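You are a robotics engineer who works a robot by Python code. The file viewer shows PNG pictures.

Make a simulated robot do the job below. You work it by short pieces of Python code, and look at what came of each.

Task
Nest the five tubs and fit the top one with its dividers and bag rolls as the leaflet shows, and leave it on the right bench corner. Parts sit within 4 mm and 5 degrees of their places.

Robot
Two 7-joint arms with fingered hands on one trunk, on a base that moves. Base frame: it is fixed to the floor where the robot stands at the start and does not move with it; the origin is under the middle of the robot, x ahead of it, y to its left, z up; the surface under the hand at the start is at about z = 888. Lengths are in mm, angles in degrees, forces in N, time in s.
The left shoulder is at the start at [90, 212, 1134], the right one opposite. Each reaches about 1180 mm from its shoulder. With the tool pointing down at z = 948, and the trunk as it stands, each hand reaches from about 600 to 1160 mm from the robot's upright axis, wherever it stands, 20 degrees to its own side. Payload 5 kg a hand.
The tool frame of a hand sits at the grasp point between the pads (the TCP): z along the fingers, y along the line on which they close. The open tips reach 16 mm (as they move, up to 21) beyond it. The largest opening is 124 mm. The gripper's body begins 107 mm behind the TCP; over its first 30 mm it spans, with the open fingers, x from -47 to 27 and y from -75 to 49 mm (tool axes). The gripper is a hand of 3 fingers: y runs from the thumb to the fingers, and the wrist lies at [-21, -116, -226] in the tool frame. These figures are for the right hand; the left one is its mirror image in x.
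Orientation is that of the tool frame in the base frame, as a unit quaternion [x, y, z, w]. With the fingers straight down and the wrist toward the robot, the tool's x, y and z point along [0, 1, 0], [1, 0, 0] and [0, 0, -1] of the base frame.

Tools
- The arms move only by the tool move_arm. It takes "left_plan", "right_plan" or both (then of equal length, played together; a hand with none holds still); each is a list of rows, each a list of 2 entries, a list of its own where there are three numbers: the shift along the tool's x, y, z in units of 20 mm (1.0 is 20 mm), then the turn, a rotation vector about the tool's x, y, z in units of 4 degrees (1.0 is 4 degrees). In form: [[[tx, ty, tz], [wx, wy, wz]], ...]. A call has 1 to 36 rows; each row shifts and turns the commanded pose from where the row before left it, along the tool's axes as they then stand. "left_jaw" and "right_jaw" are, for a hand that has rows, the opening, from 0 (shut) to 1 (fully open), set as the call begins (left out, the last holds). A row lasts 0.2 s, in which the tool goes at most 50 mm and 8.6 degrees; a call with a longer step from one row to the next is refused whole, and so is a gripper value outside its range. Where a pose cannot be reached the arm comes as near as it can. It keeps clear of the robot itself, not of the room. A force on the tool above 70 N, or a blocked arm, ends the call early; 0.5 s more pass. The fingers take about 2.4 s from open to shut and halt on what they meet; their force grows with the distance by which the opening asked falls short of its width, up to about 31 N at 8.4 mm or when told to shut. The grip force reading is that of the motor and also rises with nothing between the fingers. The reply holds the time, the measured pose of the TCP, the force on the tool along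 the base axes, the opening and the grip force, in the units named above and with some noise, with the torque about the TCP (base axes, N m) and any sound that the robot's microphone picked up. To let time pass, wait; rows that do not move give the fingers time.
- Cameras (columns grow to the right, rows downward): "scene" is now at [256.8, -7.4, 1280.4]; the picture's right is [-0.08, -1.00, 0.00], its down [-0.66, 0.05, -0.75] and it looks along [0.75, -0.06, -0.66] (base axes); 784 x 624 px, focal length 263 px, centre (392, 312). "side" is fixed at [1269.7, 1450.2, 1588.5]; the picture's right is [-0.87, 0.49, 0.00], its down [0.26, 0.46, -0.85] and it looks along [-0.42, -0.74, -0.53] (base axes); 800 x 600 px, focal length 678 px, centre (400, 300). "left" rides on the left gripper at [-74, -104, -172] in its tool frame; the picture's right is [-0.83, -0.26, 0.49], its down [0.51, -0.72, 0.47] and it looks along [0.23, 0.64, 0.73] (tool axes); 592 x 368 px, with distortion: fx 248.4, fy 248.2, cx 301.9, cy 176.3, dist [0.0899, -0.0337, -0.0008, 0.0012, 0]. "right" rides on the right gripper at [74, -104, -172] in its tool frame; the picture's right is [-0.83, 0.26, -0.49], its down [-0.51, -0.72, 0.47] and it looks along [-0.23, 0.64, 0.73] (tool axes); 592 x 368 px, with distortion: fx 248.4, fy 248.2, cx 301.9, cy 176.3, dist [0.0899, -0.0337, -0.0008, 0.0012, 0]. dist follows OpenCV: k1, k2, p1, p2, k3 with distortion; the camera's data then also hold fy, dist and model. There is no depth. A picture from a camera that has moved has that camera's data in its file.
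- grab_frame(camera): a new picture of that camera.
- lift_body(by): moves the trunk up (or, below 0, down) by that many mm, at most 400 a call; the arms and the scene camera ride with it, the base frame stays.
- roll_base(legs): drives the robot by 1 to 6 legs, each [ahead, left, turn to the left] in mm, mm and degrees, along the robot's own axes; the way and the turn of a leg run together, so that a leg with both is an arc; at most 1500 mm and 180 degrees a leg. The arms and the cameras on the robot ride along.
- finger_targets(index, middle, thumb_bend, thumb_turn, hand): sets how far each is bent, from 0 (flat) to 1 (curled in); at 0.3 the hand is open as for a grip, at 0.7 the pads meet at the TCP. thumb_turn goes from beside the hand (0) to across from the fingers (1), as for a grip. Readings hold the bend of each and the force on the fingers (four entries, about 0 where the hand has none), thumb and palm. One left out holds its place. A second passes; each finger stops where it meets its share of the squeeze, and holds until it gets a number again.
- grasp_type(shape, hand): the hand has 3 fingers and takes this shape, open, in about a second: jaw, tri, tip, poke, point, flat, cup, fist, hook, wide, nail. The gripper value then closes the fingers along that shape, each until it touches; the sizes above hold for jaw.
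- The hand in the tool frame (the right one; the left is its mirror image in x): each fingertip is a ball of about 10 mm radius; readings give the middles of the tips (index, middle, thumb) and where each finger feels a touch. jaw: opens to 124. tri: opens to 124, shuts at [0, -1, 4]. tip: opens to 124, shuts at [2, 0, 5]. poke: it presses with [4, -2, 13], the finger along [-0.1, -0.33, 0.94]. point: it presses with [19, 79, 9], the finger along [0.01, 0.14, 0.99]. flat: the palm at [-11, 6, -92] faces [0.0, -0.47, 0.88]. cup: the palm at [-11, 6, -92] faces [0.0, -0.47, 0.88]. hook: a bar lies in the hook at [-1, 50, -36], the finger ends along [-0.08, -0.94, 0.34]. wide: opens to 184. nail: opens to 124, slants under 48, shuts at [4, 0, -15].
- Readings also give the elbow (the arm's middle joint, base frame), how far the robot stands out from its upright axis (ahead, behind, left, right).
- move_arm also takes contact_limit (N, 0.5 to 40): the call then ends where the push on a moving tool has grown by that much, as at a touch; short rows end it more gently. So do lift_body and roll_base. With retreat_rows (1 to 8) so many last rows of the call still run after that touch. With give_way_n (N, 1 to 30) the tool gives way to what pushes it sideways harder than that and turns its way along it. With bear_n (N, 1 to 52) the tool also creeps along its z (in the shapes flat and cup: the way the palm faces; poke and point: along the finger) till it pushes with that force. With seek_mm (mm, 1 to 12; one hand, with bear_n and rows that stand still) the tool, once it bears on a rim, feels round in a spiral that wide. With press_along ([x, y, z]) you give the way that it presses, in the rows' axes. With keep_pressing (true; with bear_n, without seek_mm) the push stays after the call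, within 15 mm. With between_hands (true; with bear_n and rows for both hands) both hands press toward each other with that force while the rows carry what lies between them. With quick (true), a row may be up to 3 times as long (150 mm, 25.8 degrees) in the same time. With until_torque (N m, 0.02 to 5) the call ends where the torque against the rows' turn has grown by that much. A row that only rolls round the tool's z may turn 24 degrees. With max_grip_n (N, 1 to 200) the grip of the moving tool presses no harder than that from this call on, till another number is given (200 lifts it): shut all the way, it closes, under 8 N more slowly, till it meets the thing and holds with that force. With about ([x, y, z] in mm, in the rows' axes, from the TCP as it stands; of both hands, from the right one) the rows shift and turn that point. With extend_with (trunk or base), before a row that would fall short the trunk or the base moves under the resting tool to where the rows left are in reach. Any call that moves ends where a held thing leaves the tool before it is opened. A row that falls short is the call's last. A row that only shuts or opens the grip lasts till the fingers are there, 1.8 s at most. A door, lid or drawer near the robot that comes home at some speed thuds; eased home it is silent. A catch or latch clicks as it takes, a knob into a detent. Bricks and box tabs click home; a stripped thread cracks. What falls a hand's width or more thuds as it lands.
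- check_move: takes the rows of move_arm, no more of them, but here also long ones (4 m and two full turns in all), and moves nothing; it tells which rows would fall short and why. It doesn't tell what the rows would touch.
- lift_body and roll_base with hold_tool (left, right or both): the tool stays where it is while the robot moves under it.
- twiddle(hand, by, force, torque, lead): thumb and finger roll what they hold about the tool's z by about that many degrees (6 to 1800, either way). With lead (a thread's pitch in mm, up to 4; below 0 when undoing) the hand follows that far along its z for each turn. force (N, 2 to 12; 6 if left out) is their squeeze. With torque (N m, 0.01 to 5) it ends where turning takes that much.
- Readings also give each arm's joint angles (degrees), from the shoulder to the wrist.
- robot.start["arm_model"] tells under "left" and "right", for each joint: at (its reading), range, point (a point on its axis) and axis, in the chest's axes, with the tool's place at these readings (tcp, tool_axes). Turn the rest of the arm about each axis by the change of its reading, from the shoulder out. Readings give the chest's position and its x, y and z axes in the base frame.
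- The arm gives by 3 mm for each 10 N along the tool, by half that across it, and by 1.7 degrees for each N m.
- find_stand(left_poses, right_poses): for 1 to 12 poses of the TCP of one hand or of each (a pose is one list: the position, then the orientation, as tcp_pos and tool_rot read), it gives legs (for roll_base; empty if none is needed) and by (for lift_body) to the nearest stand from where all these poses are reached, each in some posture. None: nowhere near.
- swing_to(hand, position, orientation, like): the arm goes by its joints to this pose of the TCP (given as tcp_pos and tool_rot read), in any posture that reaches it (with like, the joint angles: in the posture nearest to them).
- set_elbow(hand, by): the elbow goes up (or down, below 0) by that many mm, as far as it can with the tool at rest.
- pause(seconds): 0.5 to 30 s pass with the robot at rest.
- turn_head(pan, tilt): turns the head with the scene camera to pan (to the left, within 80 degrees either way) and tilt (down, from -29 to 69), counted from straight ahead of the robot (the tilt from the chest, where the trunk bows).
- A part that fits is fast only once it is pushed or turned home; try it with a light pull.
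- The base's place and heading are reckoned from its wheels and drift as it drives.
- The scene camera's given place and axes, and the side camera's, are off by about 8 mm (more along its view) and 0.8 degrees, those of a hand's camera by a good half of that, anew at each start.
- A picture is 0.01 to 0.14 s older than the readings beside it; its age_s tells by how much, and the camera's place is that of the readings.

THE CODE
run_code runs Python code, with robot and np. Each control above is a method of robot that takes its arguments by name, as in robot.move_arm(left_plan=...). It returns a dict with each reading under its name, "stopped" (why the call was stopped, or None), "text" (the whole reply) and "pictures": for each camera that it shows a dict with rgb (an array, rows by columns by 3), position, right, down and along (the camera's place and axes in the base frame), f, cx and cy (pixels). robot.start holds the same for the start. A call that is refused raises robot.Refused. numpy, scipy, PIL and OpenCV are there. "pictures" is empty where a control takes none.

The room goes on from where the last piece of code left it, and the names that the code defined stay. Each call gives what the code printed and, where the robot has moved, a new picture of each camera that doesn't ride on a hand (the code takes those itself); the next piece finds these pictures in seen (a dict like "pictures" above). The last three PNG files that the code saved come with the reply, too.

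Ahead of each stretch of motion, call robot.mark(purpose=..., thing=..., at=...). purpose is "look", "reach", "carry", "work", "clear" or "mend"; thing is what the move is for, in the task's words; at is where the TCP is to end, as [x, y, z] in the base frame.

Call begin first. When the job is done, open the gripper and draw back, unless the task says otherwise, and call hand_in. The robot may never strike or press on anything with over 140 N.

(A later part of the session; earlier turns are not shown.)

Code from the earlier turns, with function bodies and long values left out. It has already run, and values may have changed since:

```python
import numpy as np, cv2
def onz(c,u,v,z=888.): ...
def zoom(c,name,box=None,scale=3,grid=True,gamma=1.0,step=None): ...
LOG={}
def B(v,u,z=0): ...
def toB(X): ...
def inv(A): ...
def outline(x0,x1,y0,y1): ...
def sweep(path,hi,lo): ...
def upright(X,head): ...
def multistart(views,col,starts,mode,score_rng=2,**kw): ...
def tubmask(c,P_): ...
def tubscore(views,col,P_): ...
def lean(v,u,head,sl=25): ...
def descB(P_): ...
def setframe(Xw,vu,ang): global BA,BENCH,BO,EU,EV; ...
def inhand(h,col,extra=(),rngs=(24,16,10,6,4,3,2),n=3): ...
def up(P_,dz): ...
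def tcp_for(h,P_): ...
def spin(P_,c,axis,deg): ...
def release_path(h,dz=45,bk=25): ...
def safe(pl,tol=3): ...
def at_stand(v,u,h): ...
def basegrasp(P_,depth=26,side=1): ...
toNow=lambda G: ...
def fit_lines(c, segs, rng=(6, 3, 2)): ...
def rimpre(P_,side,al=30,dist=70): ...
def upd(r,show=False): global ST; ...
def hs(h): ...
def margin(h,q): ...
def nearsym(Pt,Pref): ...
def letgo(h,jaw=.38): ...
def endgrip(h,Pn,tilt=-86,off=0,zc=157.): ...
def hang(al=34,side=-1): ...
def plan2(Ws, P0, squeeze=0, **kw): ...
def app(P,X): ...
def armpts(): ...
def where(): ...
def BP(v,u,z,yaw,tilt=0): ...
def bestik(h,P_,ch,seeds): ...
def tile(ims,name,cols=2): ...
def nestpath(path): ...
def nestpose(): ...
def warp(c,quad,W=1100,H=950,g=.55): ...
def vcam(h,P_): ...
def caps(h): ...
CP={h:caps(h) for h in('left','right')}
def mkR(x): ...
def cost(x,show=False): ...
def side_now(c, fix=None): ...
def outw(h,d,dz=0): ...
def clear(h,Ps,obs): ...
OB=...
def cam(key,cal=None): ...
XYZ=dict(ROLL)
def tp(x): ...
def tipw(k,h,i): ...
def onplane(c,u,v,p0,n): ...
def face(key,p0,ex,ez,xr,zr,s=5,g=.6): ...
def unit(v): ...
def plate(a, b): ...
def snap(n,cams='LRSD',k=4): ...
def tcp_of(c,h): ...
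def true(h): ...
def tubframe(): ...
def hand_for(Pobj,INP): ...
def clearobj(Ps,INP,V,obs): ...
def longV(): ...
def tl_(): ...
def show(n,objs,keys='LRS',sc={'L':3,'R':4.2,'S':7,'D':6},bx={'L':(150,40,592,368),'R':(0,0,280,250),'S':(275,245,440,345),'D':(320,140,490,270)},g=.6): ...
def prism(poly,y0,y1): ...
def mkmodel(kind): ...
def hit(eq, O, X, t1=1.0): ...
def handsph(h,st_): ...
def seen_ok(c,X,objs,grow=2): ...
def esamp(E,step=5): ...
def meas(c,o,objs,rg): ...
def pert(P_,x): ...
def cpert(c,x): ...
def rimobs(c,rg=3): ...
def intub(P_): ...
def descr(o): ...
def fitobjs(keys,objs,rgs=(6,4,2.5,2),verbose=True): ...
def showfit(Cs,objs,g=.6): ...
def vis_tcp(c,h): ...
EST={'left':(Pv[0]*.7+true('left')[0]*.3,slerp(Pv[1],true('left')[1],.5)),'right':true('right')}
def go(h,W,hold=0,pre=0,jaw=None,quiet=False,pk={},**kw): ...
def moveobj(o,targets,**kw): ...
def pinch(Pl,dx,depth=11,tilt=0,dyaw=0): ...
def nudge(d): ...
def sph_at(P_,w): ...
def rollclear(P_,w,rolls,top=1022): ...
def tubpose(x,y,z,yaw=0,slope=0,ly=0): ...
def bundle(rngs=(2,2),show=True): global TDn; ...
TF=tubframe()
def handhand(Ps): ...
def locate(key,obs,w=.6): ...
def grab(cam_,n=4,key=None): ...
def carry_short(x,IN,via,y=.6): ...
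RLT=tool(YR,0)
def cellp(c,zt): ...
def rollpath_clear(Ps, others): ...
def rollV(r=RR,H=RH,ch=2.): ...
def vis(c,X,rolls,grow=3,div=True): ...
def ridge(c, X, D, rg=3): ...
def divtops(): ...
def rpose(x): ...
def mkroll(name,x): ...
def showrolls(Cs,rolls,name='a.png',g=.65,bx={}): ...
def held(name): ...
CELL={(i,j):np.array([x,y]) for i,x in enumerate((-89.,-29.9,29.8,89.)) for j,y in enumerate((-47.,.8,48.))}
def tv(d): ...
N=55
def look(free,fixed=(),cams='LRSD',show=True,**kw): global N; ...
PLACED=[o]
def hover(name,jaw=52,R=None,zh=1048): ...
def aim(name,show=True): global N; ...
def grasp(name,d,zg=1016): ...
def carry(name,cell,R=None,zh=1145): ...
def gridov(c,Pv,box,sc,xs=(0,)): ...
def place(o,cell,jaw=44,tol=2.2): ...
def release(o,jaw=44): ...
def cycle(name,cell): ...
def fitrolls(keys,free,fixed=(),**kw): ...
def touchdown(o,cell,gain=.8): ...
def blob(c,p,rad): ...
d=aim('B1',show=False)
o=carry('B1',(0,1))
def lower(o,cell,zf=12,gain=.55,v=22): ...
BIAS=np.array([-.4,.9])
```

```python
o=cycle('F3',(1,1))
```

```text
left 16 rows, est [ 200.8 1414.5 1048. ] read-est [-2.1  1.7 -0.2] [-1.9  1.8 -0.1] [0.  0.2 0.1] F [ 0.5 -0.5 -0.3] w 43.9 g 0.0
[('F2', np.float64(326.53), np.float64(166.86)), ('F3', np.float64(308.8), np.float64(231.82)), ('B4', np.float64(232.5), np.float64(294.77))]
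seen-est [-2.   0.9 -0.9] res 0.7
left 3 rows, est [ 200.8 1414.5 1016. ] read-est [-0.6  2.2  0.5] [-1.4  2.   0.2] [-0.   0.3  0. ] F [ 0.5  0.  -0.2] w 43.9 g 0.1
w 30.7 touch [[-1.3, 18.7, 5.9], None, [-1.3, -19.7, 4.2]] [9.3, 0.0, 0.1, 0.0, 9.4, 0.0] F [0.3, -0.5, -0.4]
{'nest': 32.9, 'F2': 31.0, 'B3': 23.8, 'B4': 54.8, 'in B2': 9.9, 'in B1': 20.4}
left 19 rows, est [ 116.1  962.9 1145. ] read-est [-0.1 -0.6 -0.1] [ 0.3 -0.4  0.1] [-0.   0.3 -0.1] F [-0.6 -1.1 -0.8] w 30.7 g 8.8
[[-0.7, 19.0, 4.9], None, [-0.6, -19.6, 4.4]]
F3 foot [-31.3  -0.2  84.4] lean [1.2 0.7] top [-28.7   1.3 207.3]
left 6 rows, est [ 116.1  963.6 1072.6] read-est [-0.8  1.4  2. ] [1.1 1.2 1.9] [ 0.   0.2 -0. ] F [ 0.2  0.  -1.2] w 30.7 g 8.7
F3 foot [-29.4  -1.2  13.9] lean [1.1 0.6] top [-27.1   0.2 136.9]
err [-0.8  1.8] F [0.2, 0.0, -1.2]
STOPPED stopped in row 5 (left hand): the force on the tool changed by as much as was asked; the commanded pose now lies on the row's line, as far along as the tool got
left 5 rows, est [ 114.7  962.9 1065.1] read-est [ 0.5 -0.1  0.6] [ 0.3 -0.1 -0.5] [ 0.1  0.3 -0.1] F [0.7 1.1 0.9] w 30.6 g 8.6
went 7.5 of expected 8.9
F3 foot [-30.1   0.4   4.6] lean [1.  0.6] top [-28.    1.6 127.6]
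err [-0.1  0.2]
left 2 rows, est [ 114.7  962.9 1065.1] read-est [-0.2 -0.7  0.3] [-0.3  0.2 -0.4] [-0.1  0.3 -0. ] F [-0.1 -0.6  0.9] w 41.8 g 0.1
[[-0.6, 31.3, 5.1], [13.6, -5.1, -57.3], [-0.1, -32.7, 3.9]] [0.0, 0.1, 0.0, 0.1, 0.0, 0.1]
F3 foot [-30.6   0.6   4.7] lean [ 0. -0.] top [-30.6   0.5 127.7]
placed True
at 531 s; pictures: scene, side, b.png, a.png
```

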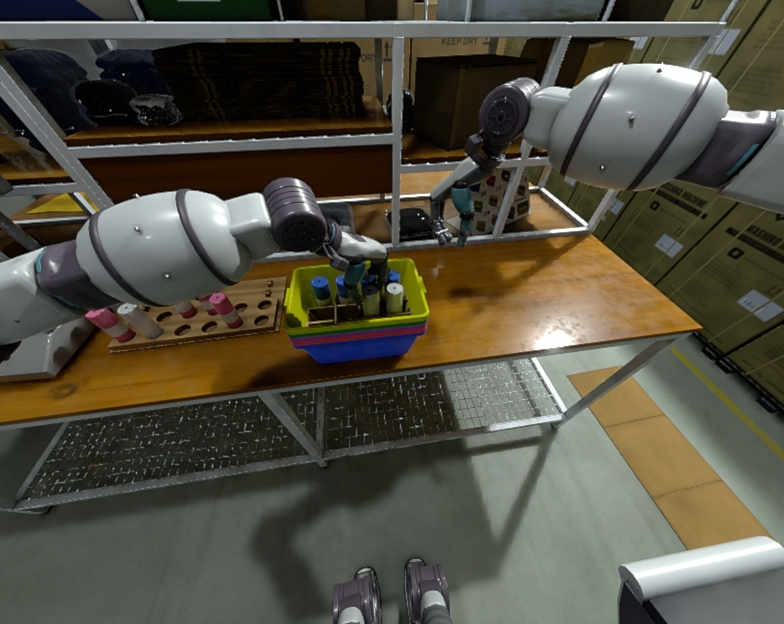

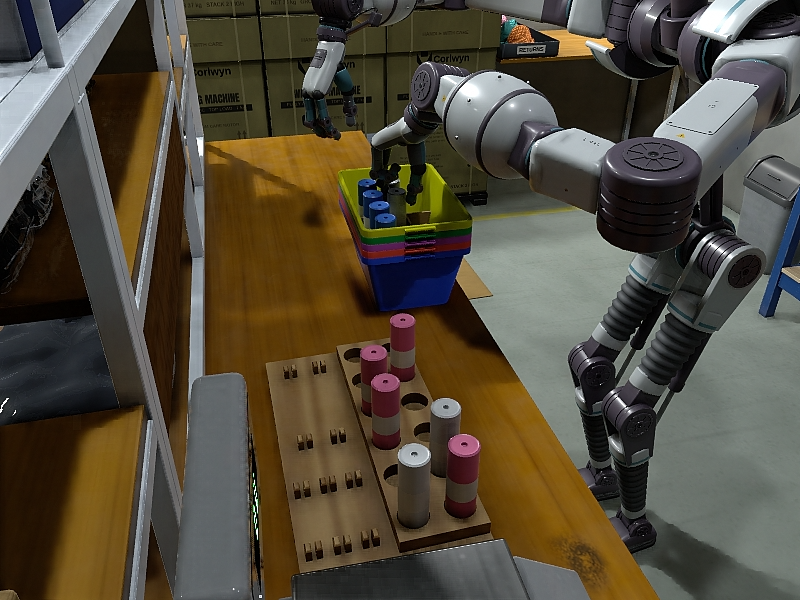

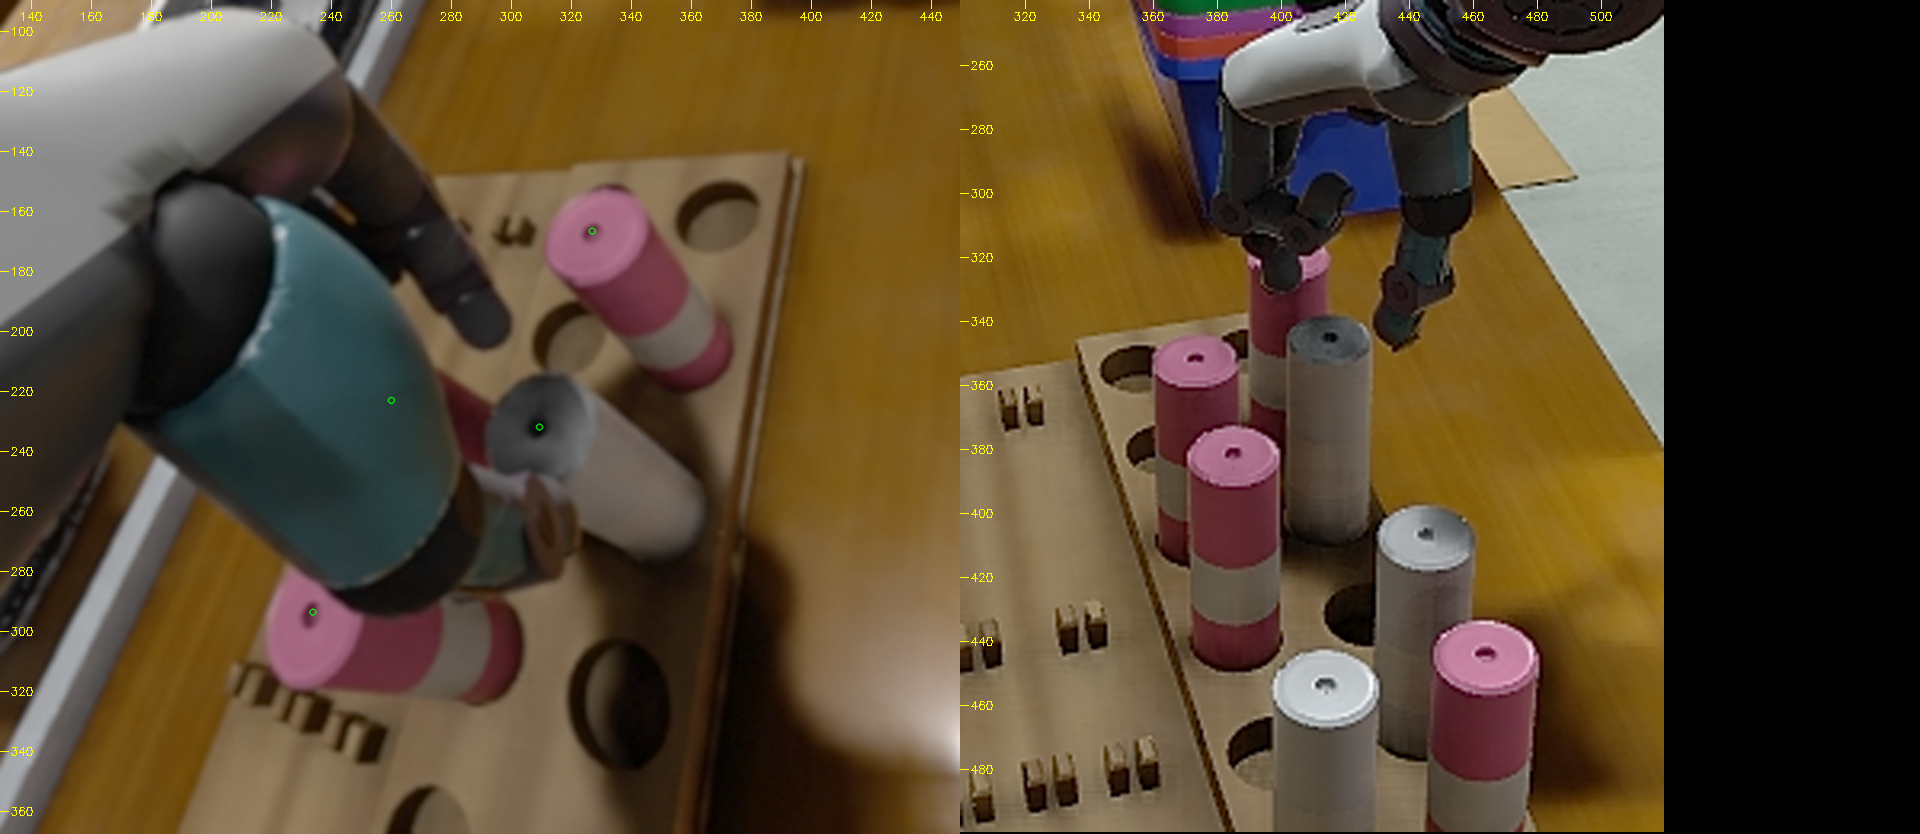

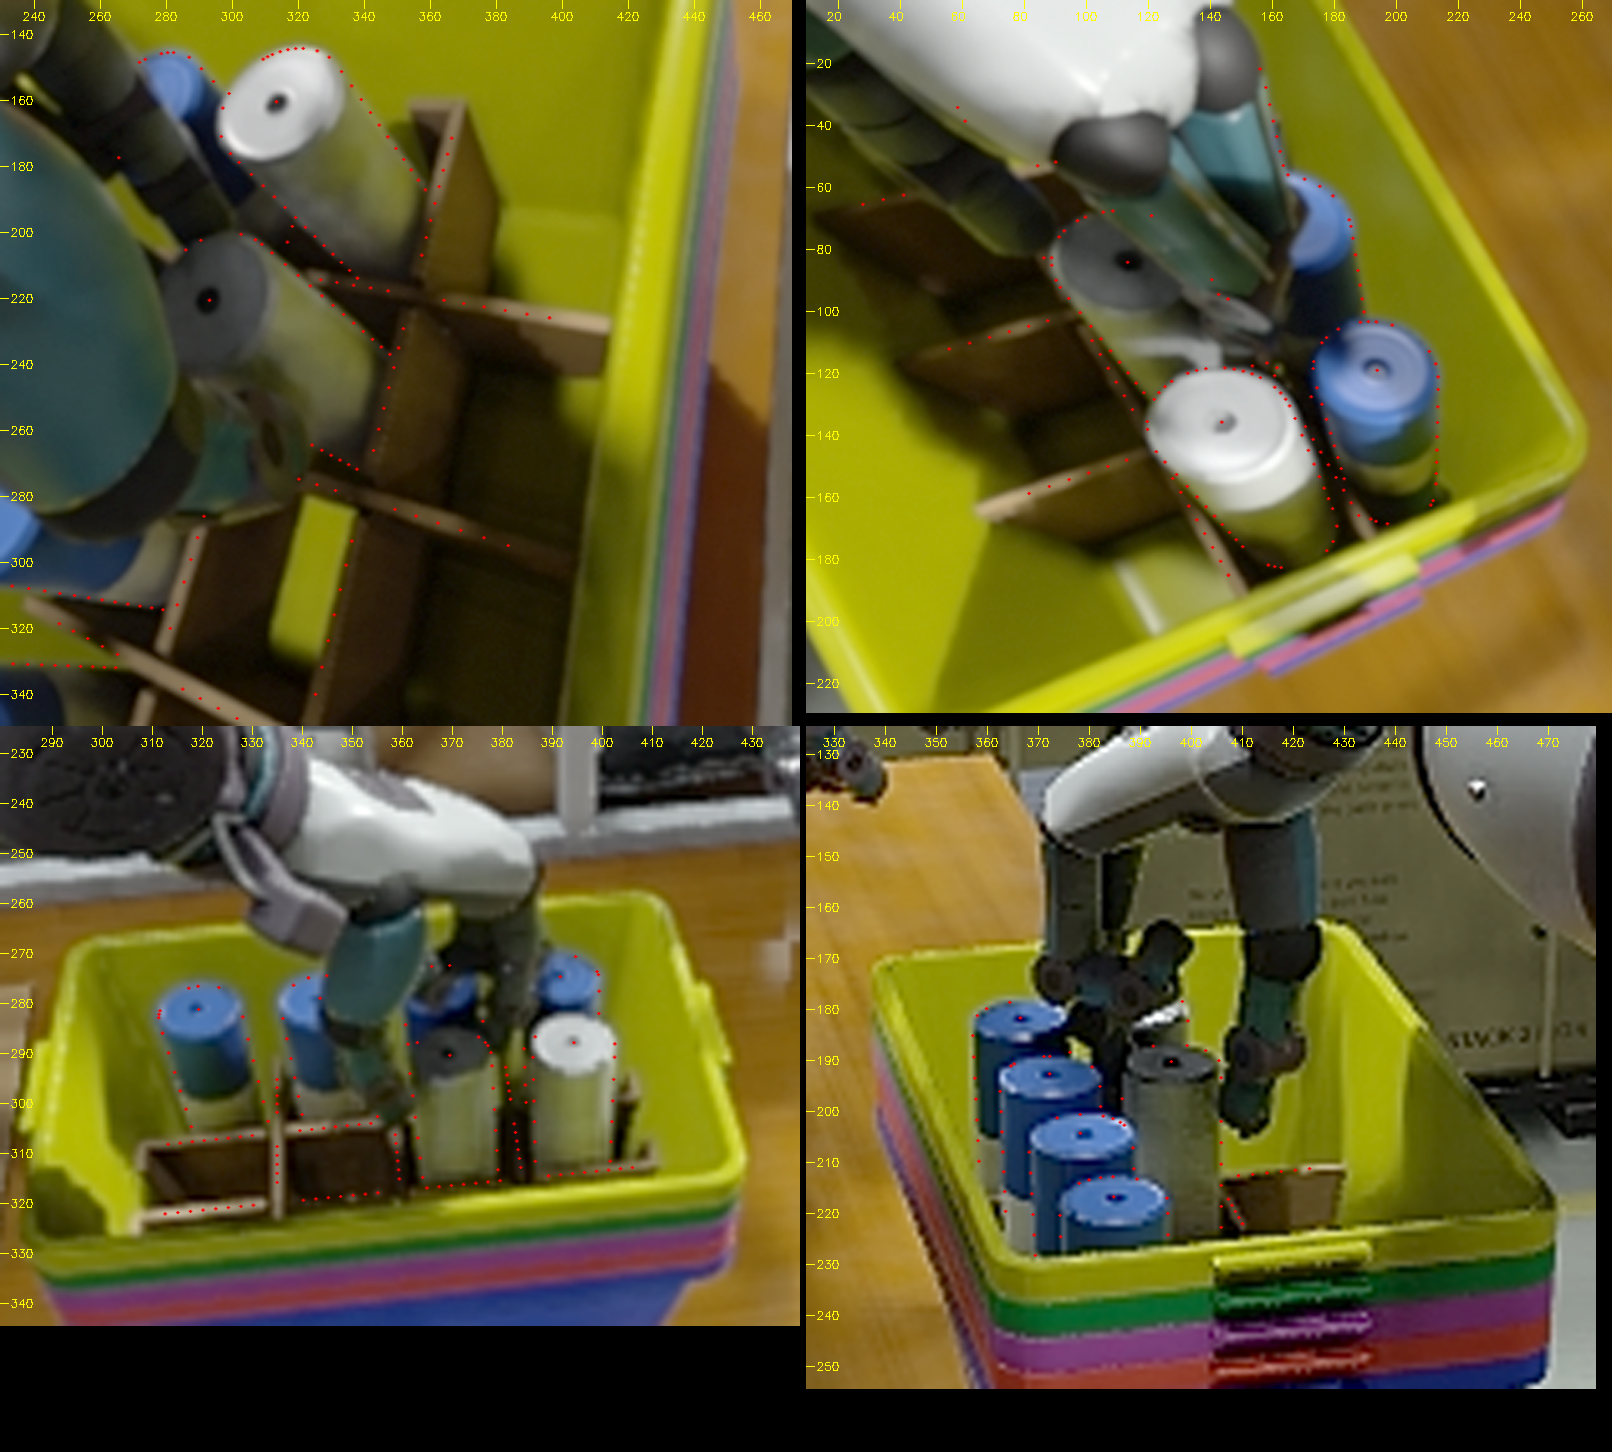

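```python
o=cycle('F5',(2,1))
```

```text
left 18 rows, est [ 199.3 1554.9 1048. ] read-est [ 1.2  1.1 -0.8] [ 1.5  2.1 -1.1] [-0.   0.2 -0. ] F [-0.7  0.   0.1] w 41.7 g 0.0
[('F2', np.float64(357.34), np.float64(66.82)), ('B3', np.float64(299.0), np.float64(118.54)), ('F5', np.float64(310.48), np.float64(231.36)), ('F6', np.float64(287.12), np.float64(316.51)), ('B6', np.float64(234.11), np.float64(294.07))]
seen-est [ 0.3  1.5 -1.9] res 0.8
left 3 rows, est [ 199.3 1554.9 1016. ] read-est [-0.6 -0.8 -0.7] [0.8 1.1 0.1] [ 0.   0.2 -0.1] F [ 0.1  0.5 -0.5] w 41.7 g 0.0
w 31.4 touch [[-0.3, 17.6, 4.5], None, [-0.9, -20.0, 3.5]] [8.0, 0.1, 0.1, 0.0, 8.0, 0.1] F [0.0, 0.8, -0.3]
{'nest': 32.9, 'B4': 55.2, 'F6': 30.5, 'B6': 54.2, 'in F4': 9.8, 'in F3': 21.6}
left 21 rows, est [ 117.4 1022.5 1145. ] read-est [ 1.4 -0.7  2.5] [2.1 0.6 1.2] [ 0.   0.3 -0.1] F [ 0.1  0.2 -1.1] w 31.5 g 8.5
[[-1.4, 18.4, 4.6], None, [-0.8, -19.1, 2.8]]
F5 foot [30.2 -0.1 86.1] lean [-0.3 -0.7] top [ 29.6  -1.7 209.1]
left 6 rows, est [ 117.1 1022.6 1070.9] read-est [ 1.6 -1.1  1.2] [1.2 0.6 1.6] [-0.1  0.3 -0.1] F [ 0.4  1.  -1.2] w 33.0 g 9.1
F5 foot [30.4  1.7 13.7] lean [ 0.1 -0.5] top [ 30.6   0.5 136.7]
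err [-0.6 -0.7] F [0.6, 0.9, -1.2]
STOPPED stopped in row 5 (left hand): the force on the tool changed by as much as was asked; the commanded pose now lies on the row's line, as far along as the tool got
left 5 rows, est [ 117.7 1022.  1063.5] read-est [ 2.  -1.1 -0.1] [1.5 1.2 0.1] [ 0.   0.2 -0.1] F [ 0.3 -0.3  0.8] w 33.0 g 9.2
went 7.4 of expected 8.7
F5 foot [30.1  1.2  5. ] lean [ 0.  -0.6] top [ 30.2  -0.2 128. ]
err [-0.3 -0.2]
left 2 rows, est [ 117.7 1022.  1063.5] read-est [ 2.  -1.1 -0.1] [1.4 1.2 0.1] [ 0.   0.2 -0.1] F [ 0.   0.4 -0.3] w 43.0 g 0.1
[[-1.2, 30.8, 4.7], [13.3, -5.1, -58.9], [-0.1, -33.4, 3.4]] [0.0, 0.1, 0.1, 0.0, 0.0, 0.0]
F5 foot [29.3 -0.1  5. ] lean [-0.  -0.1] top [ 29.3  -0.3 128. ]
placed True
at 548 s; pictures: scene, side, b.png, a.png
```

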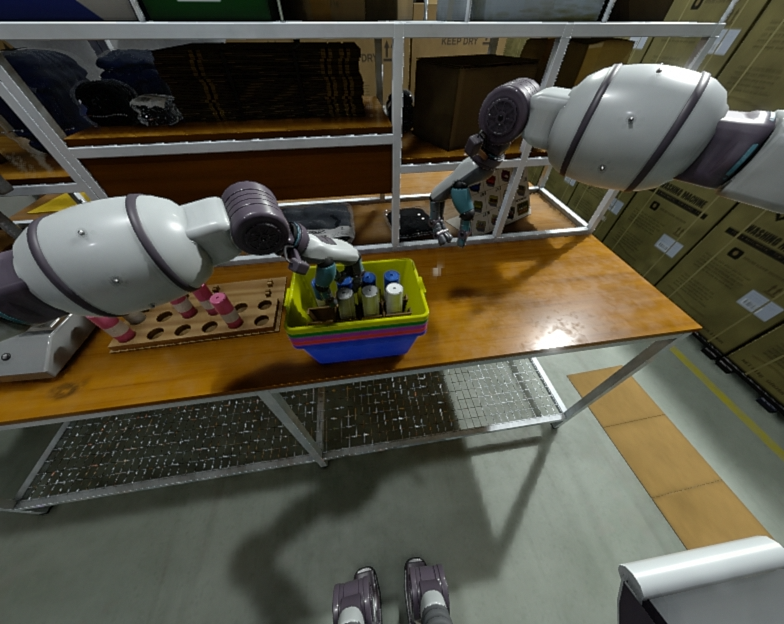

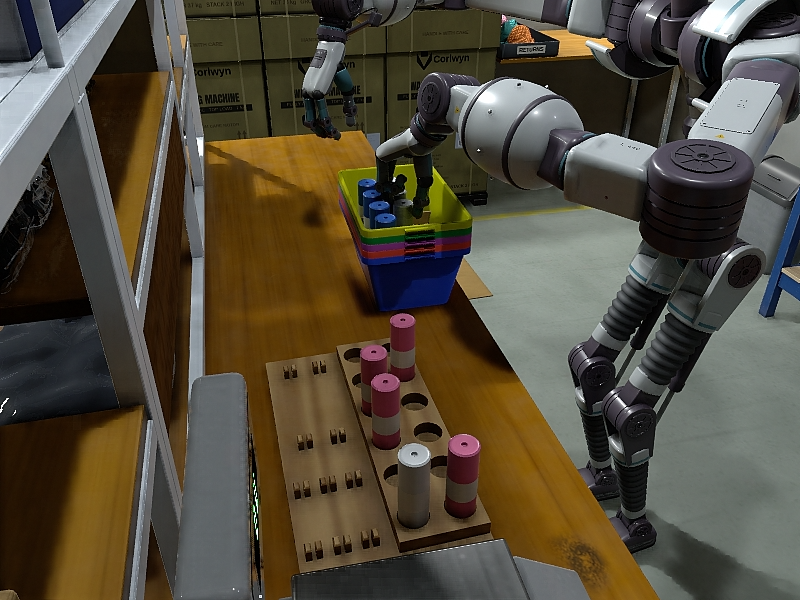

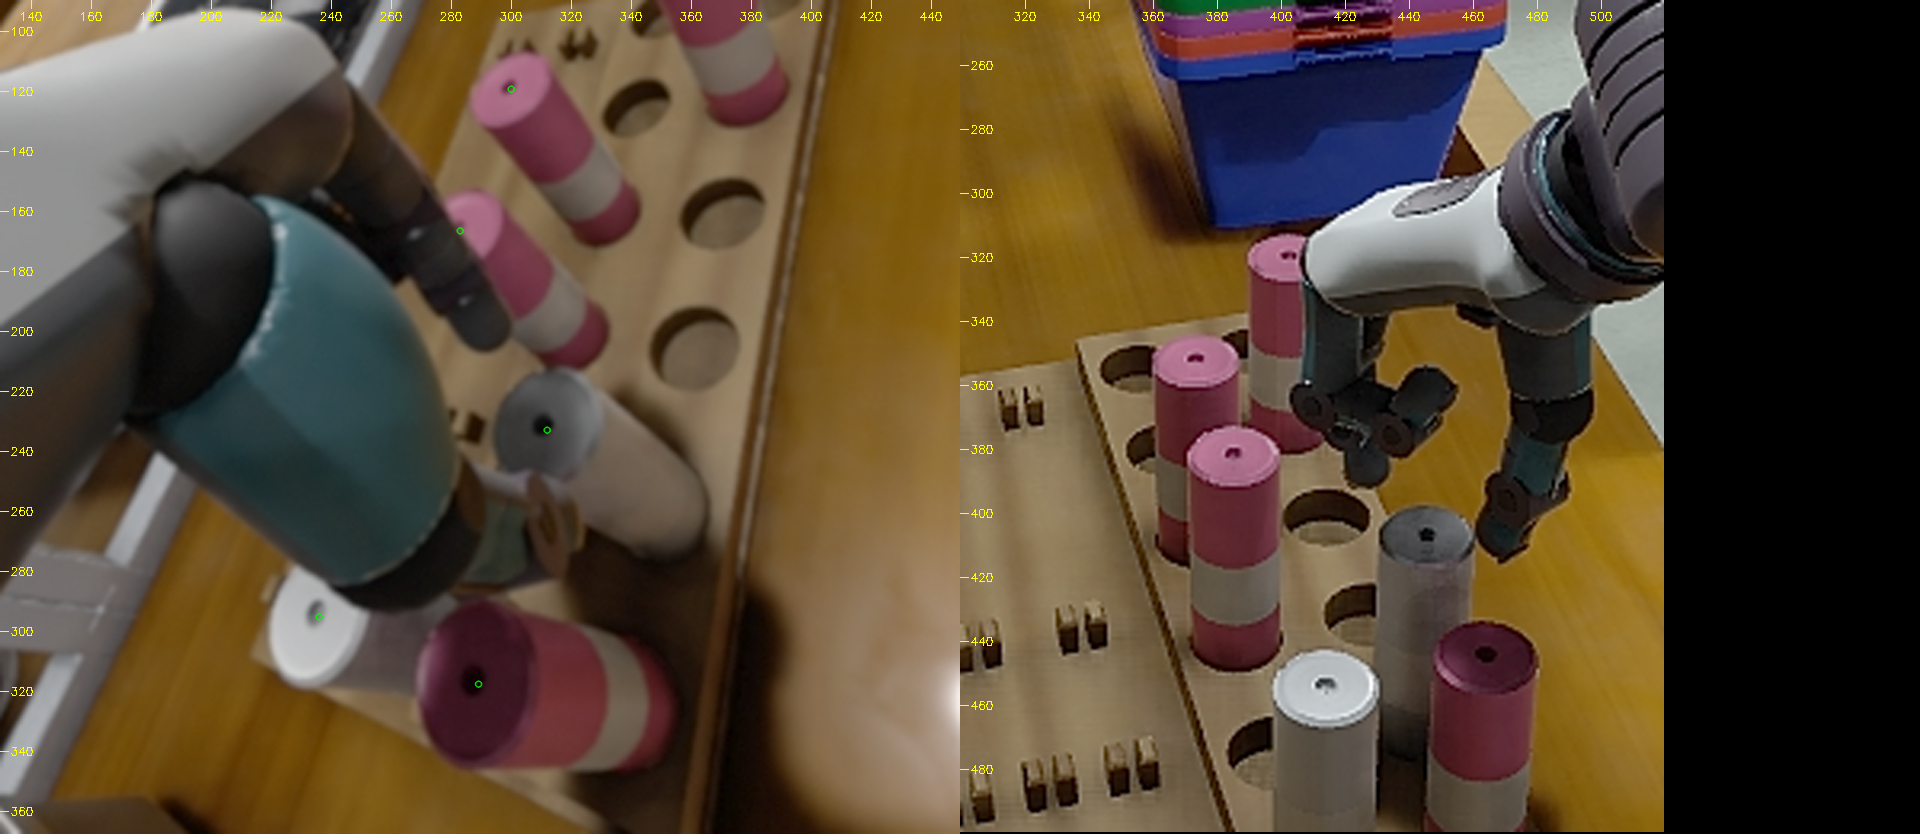

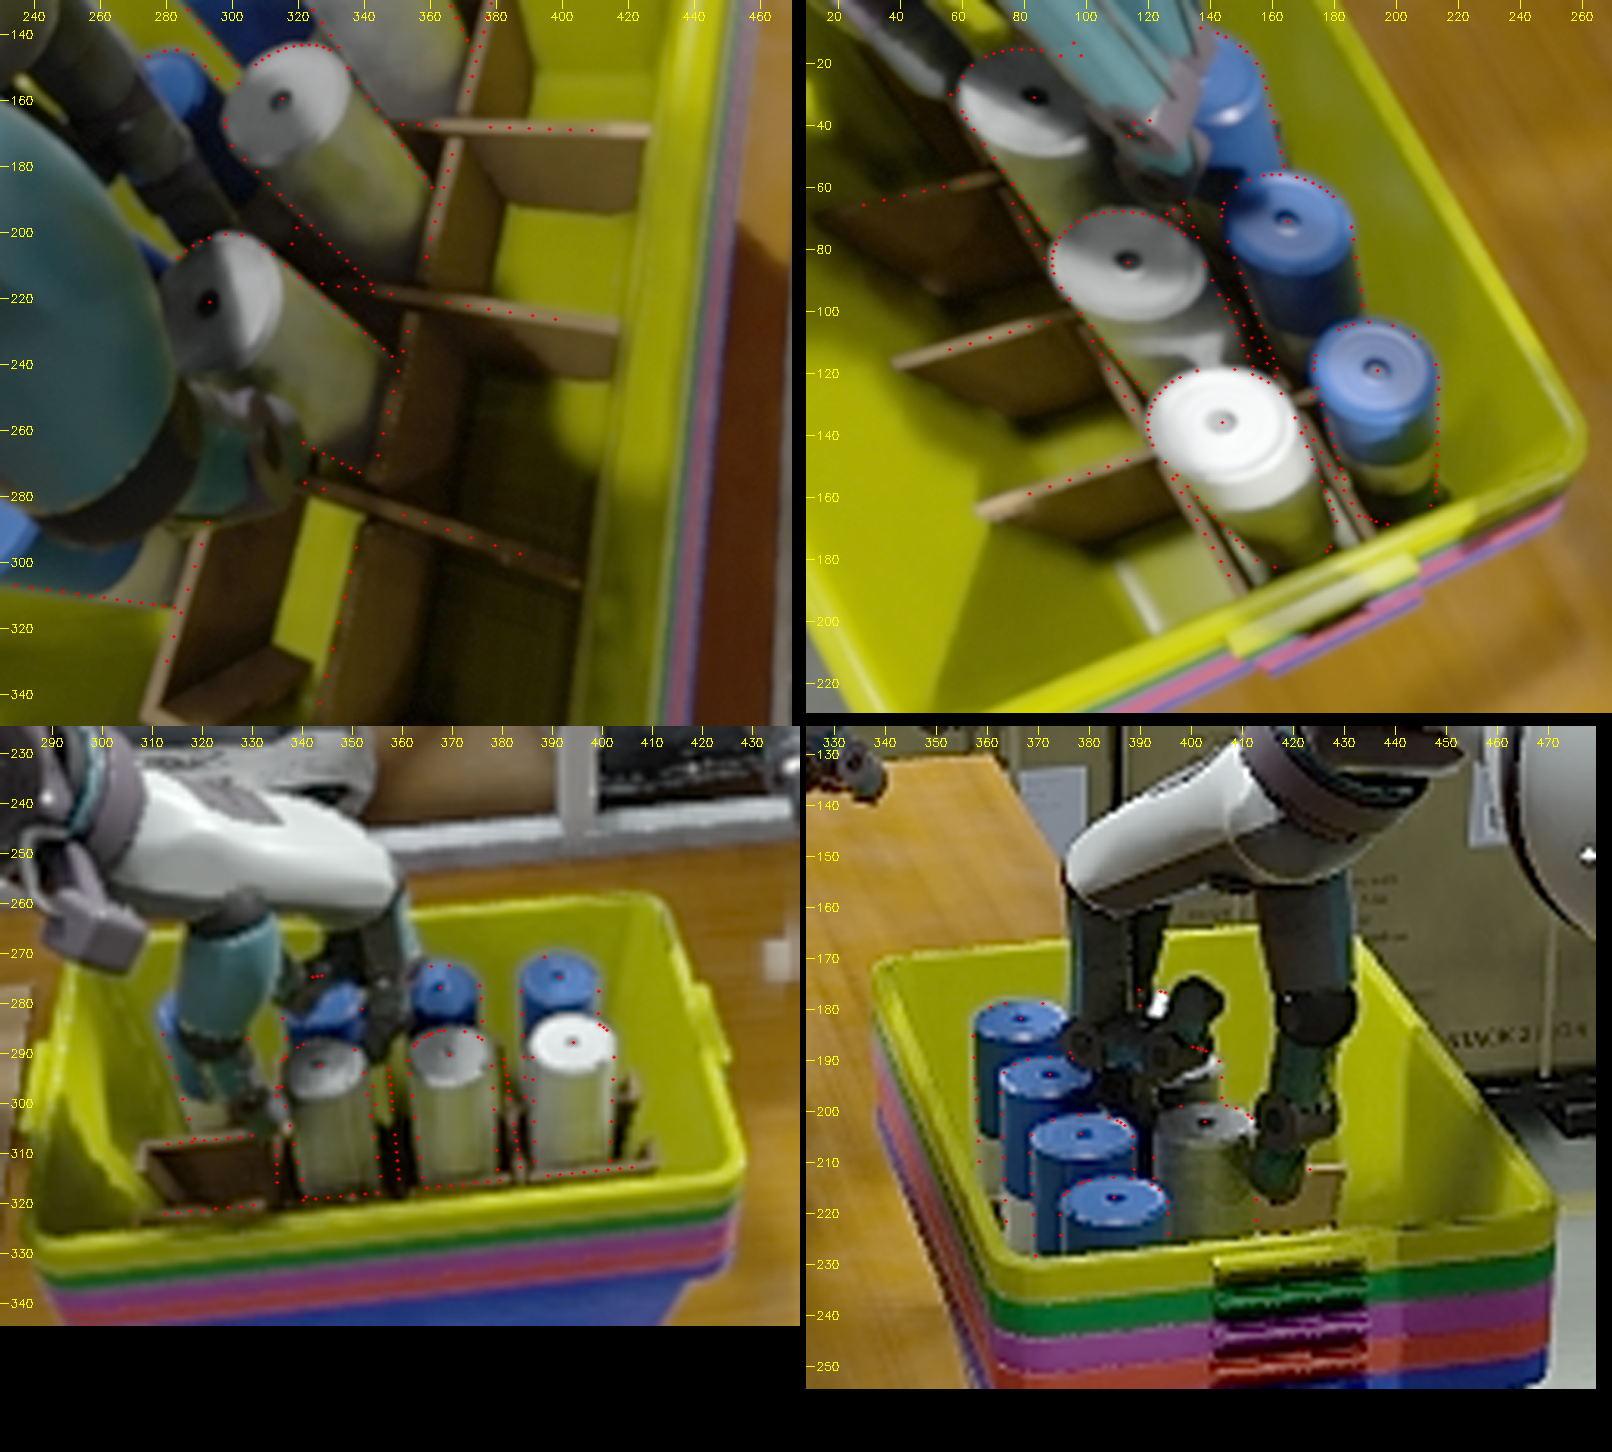

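```python
c=cam('D%d'%N)
for px in[(246,377),(192,377),(255,560),(505,542),(293,573)]: print(px,[toB(onz(c,*px,z)).round(0).tolist() for z in(1000,1100,1200,1300)])
for n in('B6','F6'):
    v,u,_=toB(XYZ[n]); Ps=[(B(v,u,z),RLT) for z in(1016,1100,1228)]; W_=np.vstack([toB(app(P_,CP['left'][:,:3])) for P_ in Ps]); r_=np.tile(CP['left'][:,3],3)
    k=W_[:,1]+r_>1690; print(n,'max v beyond u1690',(W_[k,0]+r_[k]).max().round(0),'min z',(W_[k,2]-r_[k]).min().round(0),clear('left',Ps,OB))
zoom(LOG['S%d'%N],'a.png',(0,150,220,400),4,gamma=.7)
```

```text
(246, 377) [[444.0, 1400.0, 1000.0], [439.0, 1533.0, 1100.0], [435.0, 1666.0, 1200.0], [430.0, 1799.0, 1300.0]]
(192, 377) [[517.0, 1381.0, 1000.0], [500.0, 1517.0, 1100.0], [484.0, 1653.0, 1200.0], [467.0, 1789.0, 1300.0]]
(255, 560) [[452.0, 1711.0, 1000.0], [446.0, 1791.0, 1100.0], [440.0, 1871.0, 1200.0], [435.0, 1952.0, 1300.0]]
(505, 542) [[196.0, 1754.0, 1000.0], [233.0, 1827.0, 1100.0], [270.0, 1900.0, 1200.0], [308.0, 1973.0, 1300.0]]
(293, 573) [[416.0, 1736.0, 1000.0], [416.0, 1812.0, 1100.0], [417.0, 1888.0, 1200.0], [417.0, 1964.0, 1300.0]]
B6 max v beyond u1690 289.0 min z 1128.0 {'nest': 418, 'rolls': -25, 'rack': 194, 'scale': 47}
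F6 max v beyond u1690 227.0 min z 1128.0 {'nest': 411, 'rolls': -25, 'rack': 256, 'scale': 48}
at 548 s; pictures: a.png
```

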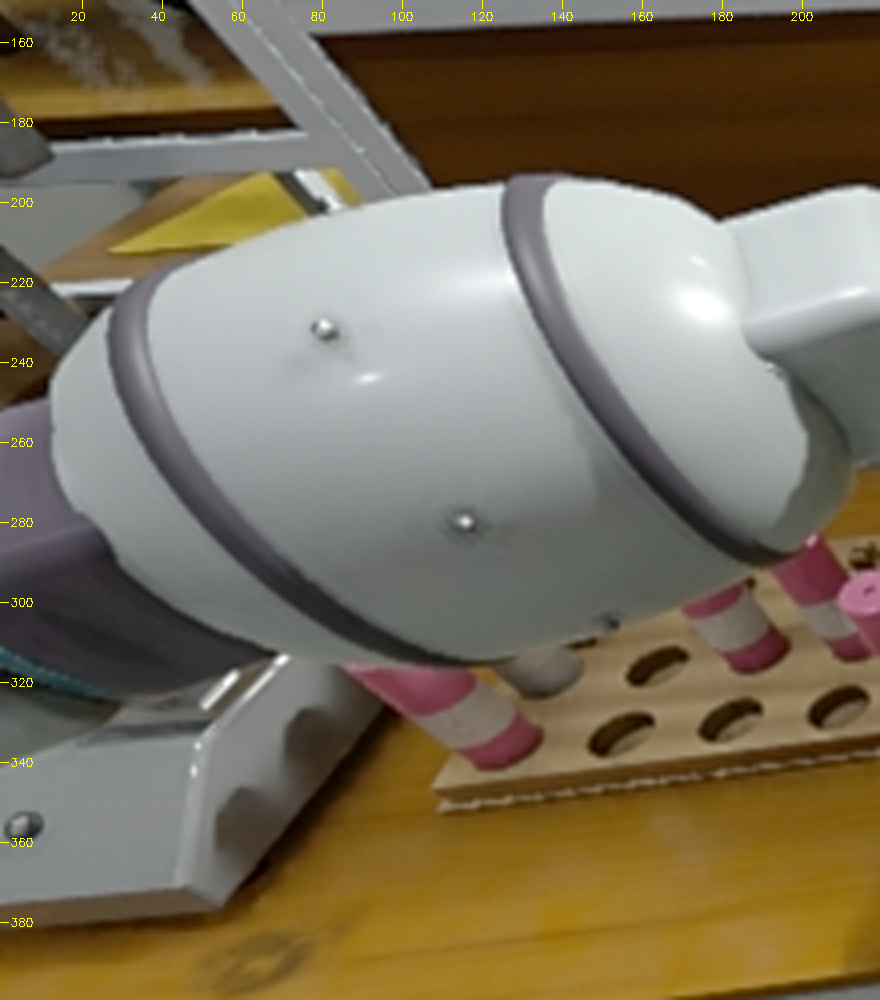

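```python
CELL[(3,1)]=np.array([89.2,.8]); o=cycle('B6',(3,1))
```

```text
left 18 rows, est [ 260.5 1625.  1048. ] read-est [ 2.2  0.2 -1.3] [ 3.5  0.7 -0.8] [-0.1  0.3 -0.1] F [ 0.4 -0.4  0.2] w 42.5 g 0.0
[('F2', np.float64(423.41), np.float64(10.93)), ('B3', np.float64(358.71), np.float64(68.63)), ('B4', np.float64(345.59), np.float64(114.07)), ('F6', np.float64(379.84), np.float64(246.84)), ('B6', np.float64(311.65), np.float64(234.76))]
seen-est [ 2.  -0.2 -1.5] res 1.3
left 3 rows, est [ 260.5 1625.  1016. ] read-est [ 1.2 -1.7  0.9] [ 2.1 -0.5 -0.7] [-0.1  0.2 -0. ] F [-0.8 -0.2 -0.5] w 42.5 g 0.1
w 32.7 touch [[-1.7, 18.9, 5.0], None, [-0.6, -19.7, 4.1]] [7.7, 0.0, 0.1, 0.1, 7.8, 0.0] F [0.5, -0.8, 0.2]
{'nest': 26.0, 'F6': 23.3, 'in B5': 9.5, 'in F5': 21.1}
left 21 rows, est [ 118.6 1081.9 1145. ] read-est [-1.7 -2.8  0.3] [-1.3 -1.5  0.7] [ 0.1  0.2 -0. ] F [ 0.4 -0.7 -0.9] w 32.7 g 9.6
[[-1.5, 19.9, 5.0], None, [-1.3, -20.1, 4.5]]
B6 foot [87.6  4.9 85.5] lean [ 0.1 -0.9] top [ 87.8   2.9 208.5]
left 6 rows, est [ 121.1 1082.9 1071.5] read-est [-0.9 -1.7  0.5] [ 0.4 -0.8 -0.7] [-0.1  0.3 -0.1] F [ 0.1  0.3 -1.4] w 32.7 g 8.5
B6 foot [89.1  2.1 11.8] lean [ 0.1 -1.1] top [ 89.4  -0.3 134.7]
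err [ 0.1 -1. ] F [0.2, 0.3, -1.4]
STOPPED stopped in row 4 (left hand): the force on the tool changed by as much as was asked; the commanded pose now lies on the row's line, as far along as the tool got
left 4 rows, est [ 121.9 1083.  1065.3] read-est [-0.8 -0.6  0. ] [-0.7 -1.1 -0.1] [-0.1  0.3 -0.1] F [-0.5 -0.2  0.2] w 33.0 g 9.4
went 6.3 of expected 6.8
B6 foot [89.5  1.4  5.4] lean [ 0.3 -1.1] top [ 90.1  -1.  128.4]
err [-0.4 -0.2]
left 2 rows, est [ 121.9 1083.  1065.3] read-est [-0.8 -0.6 -0.1] [-0.8 -1.  -0.2] [-0.1  0.3 -0.1] F [-0.8 -0.1 -0.4] w 43.4 g 0.1
[[-1.7, 32.3, 4.4], [13.1, -3.9, -59.2], [0.1, -34.5, 4.7]] [0.0, 0.0, 0.0, 0.0, 0.1, 0.0]
B6 foot [89.2  1.7  6. ] lean [ 0.  -0.1] top [ 89.2   1.6 129. ]
placed True
at 564 s; pictures: scene, side, b.png, a.png
```

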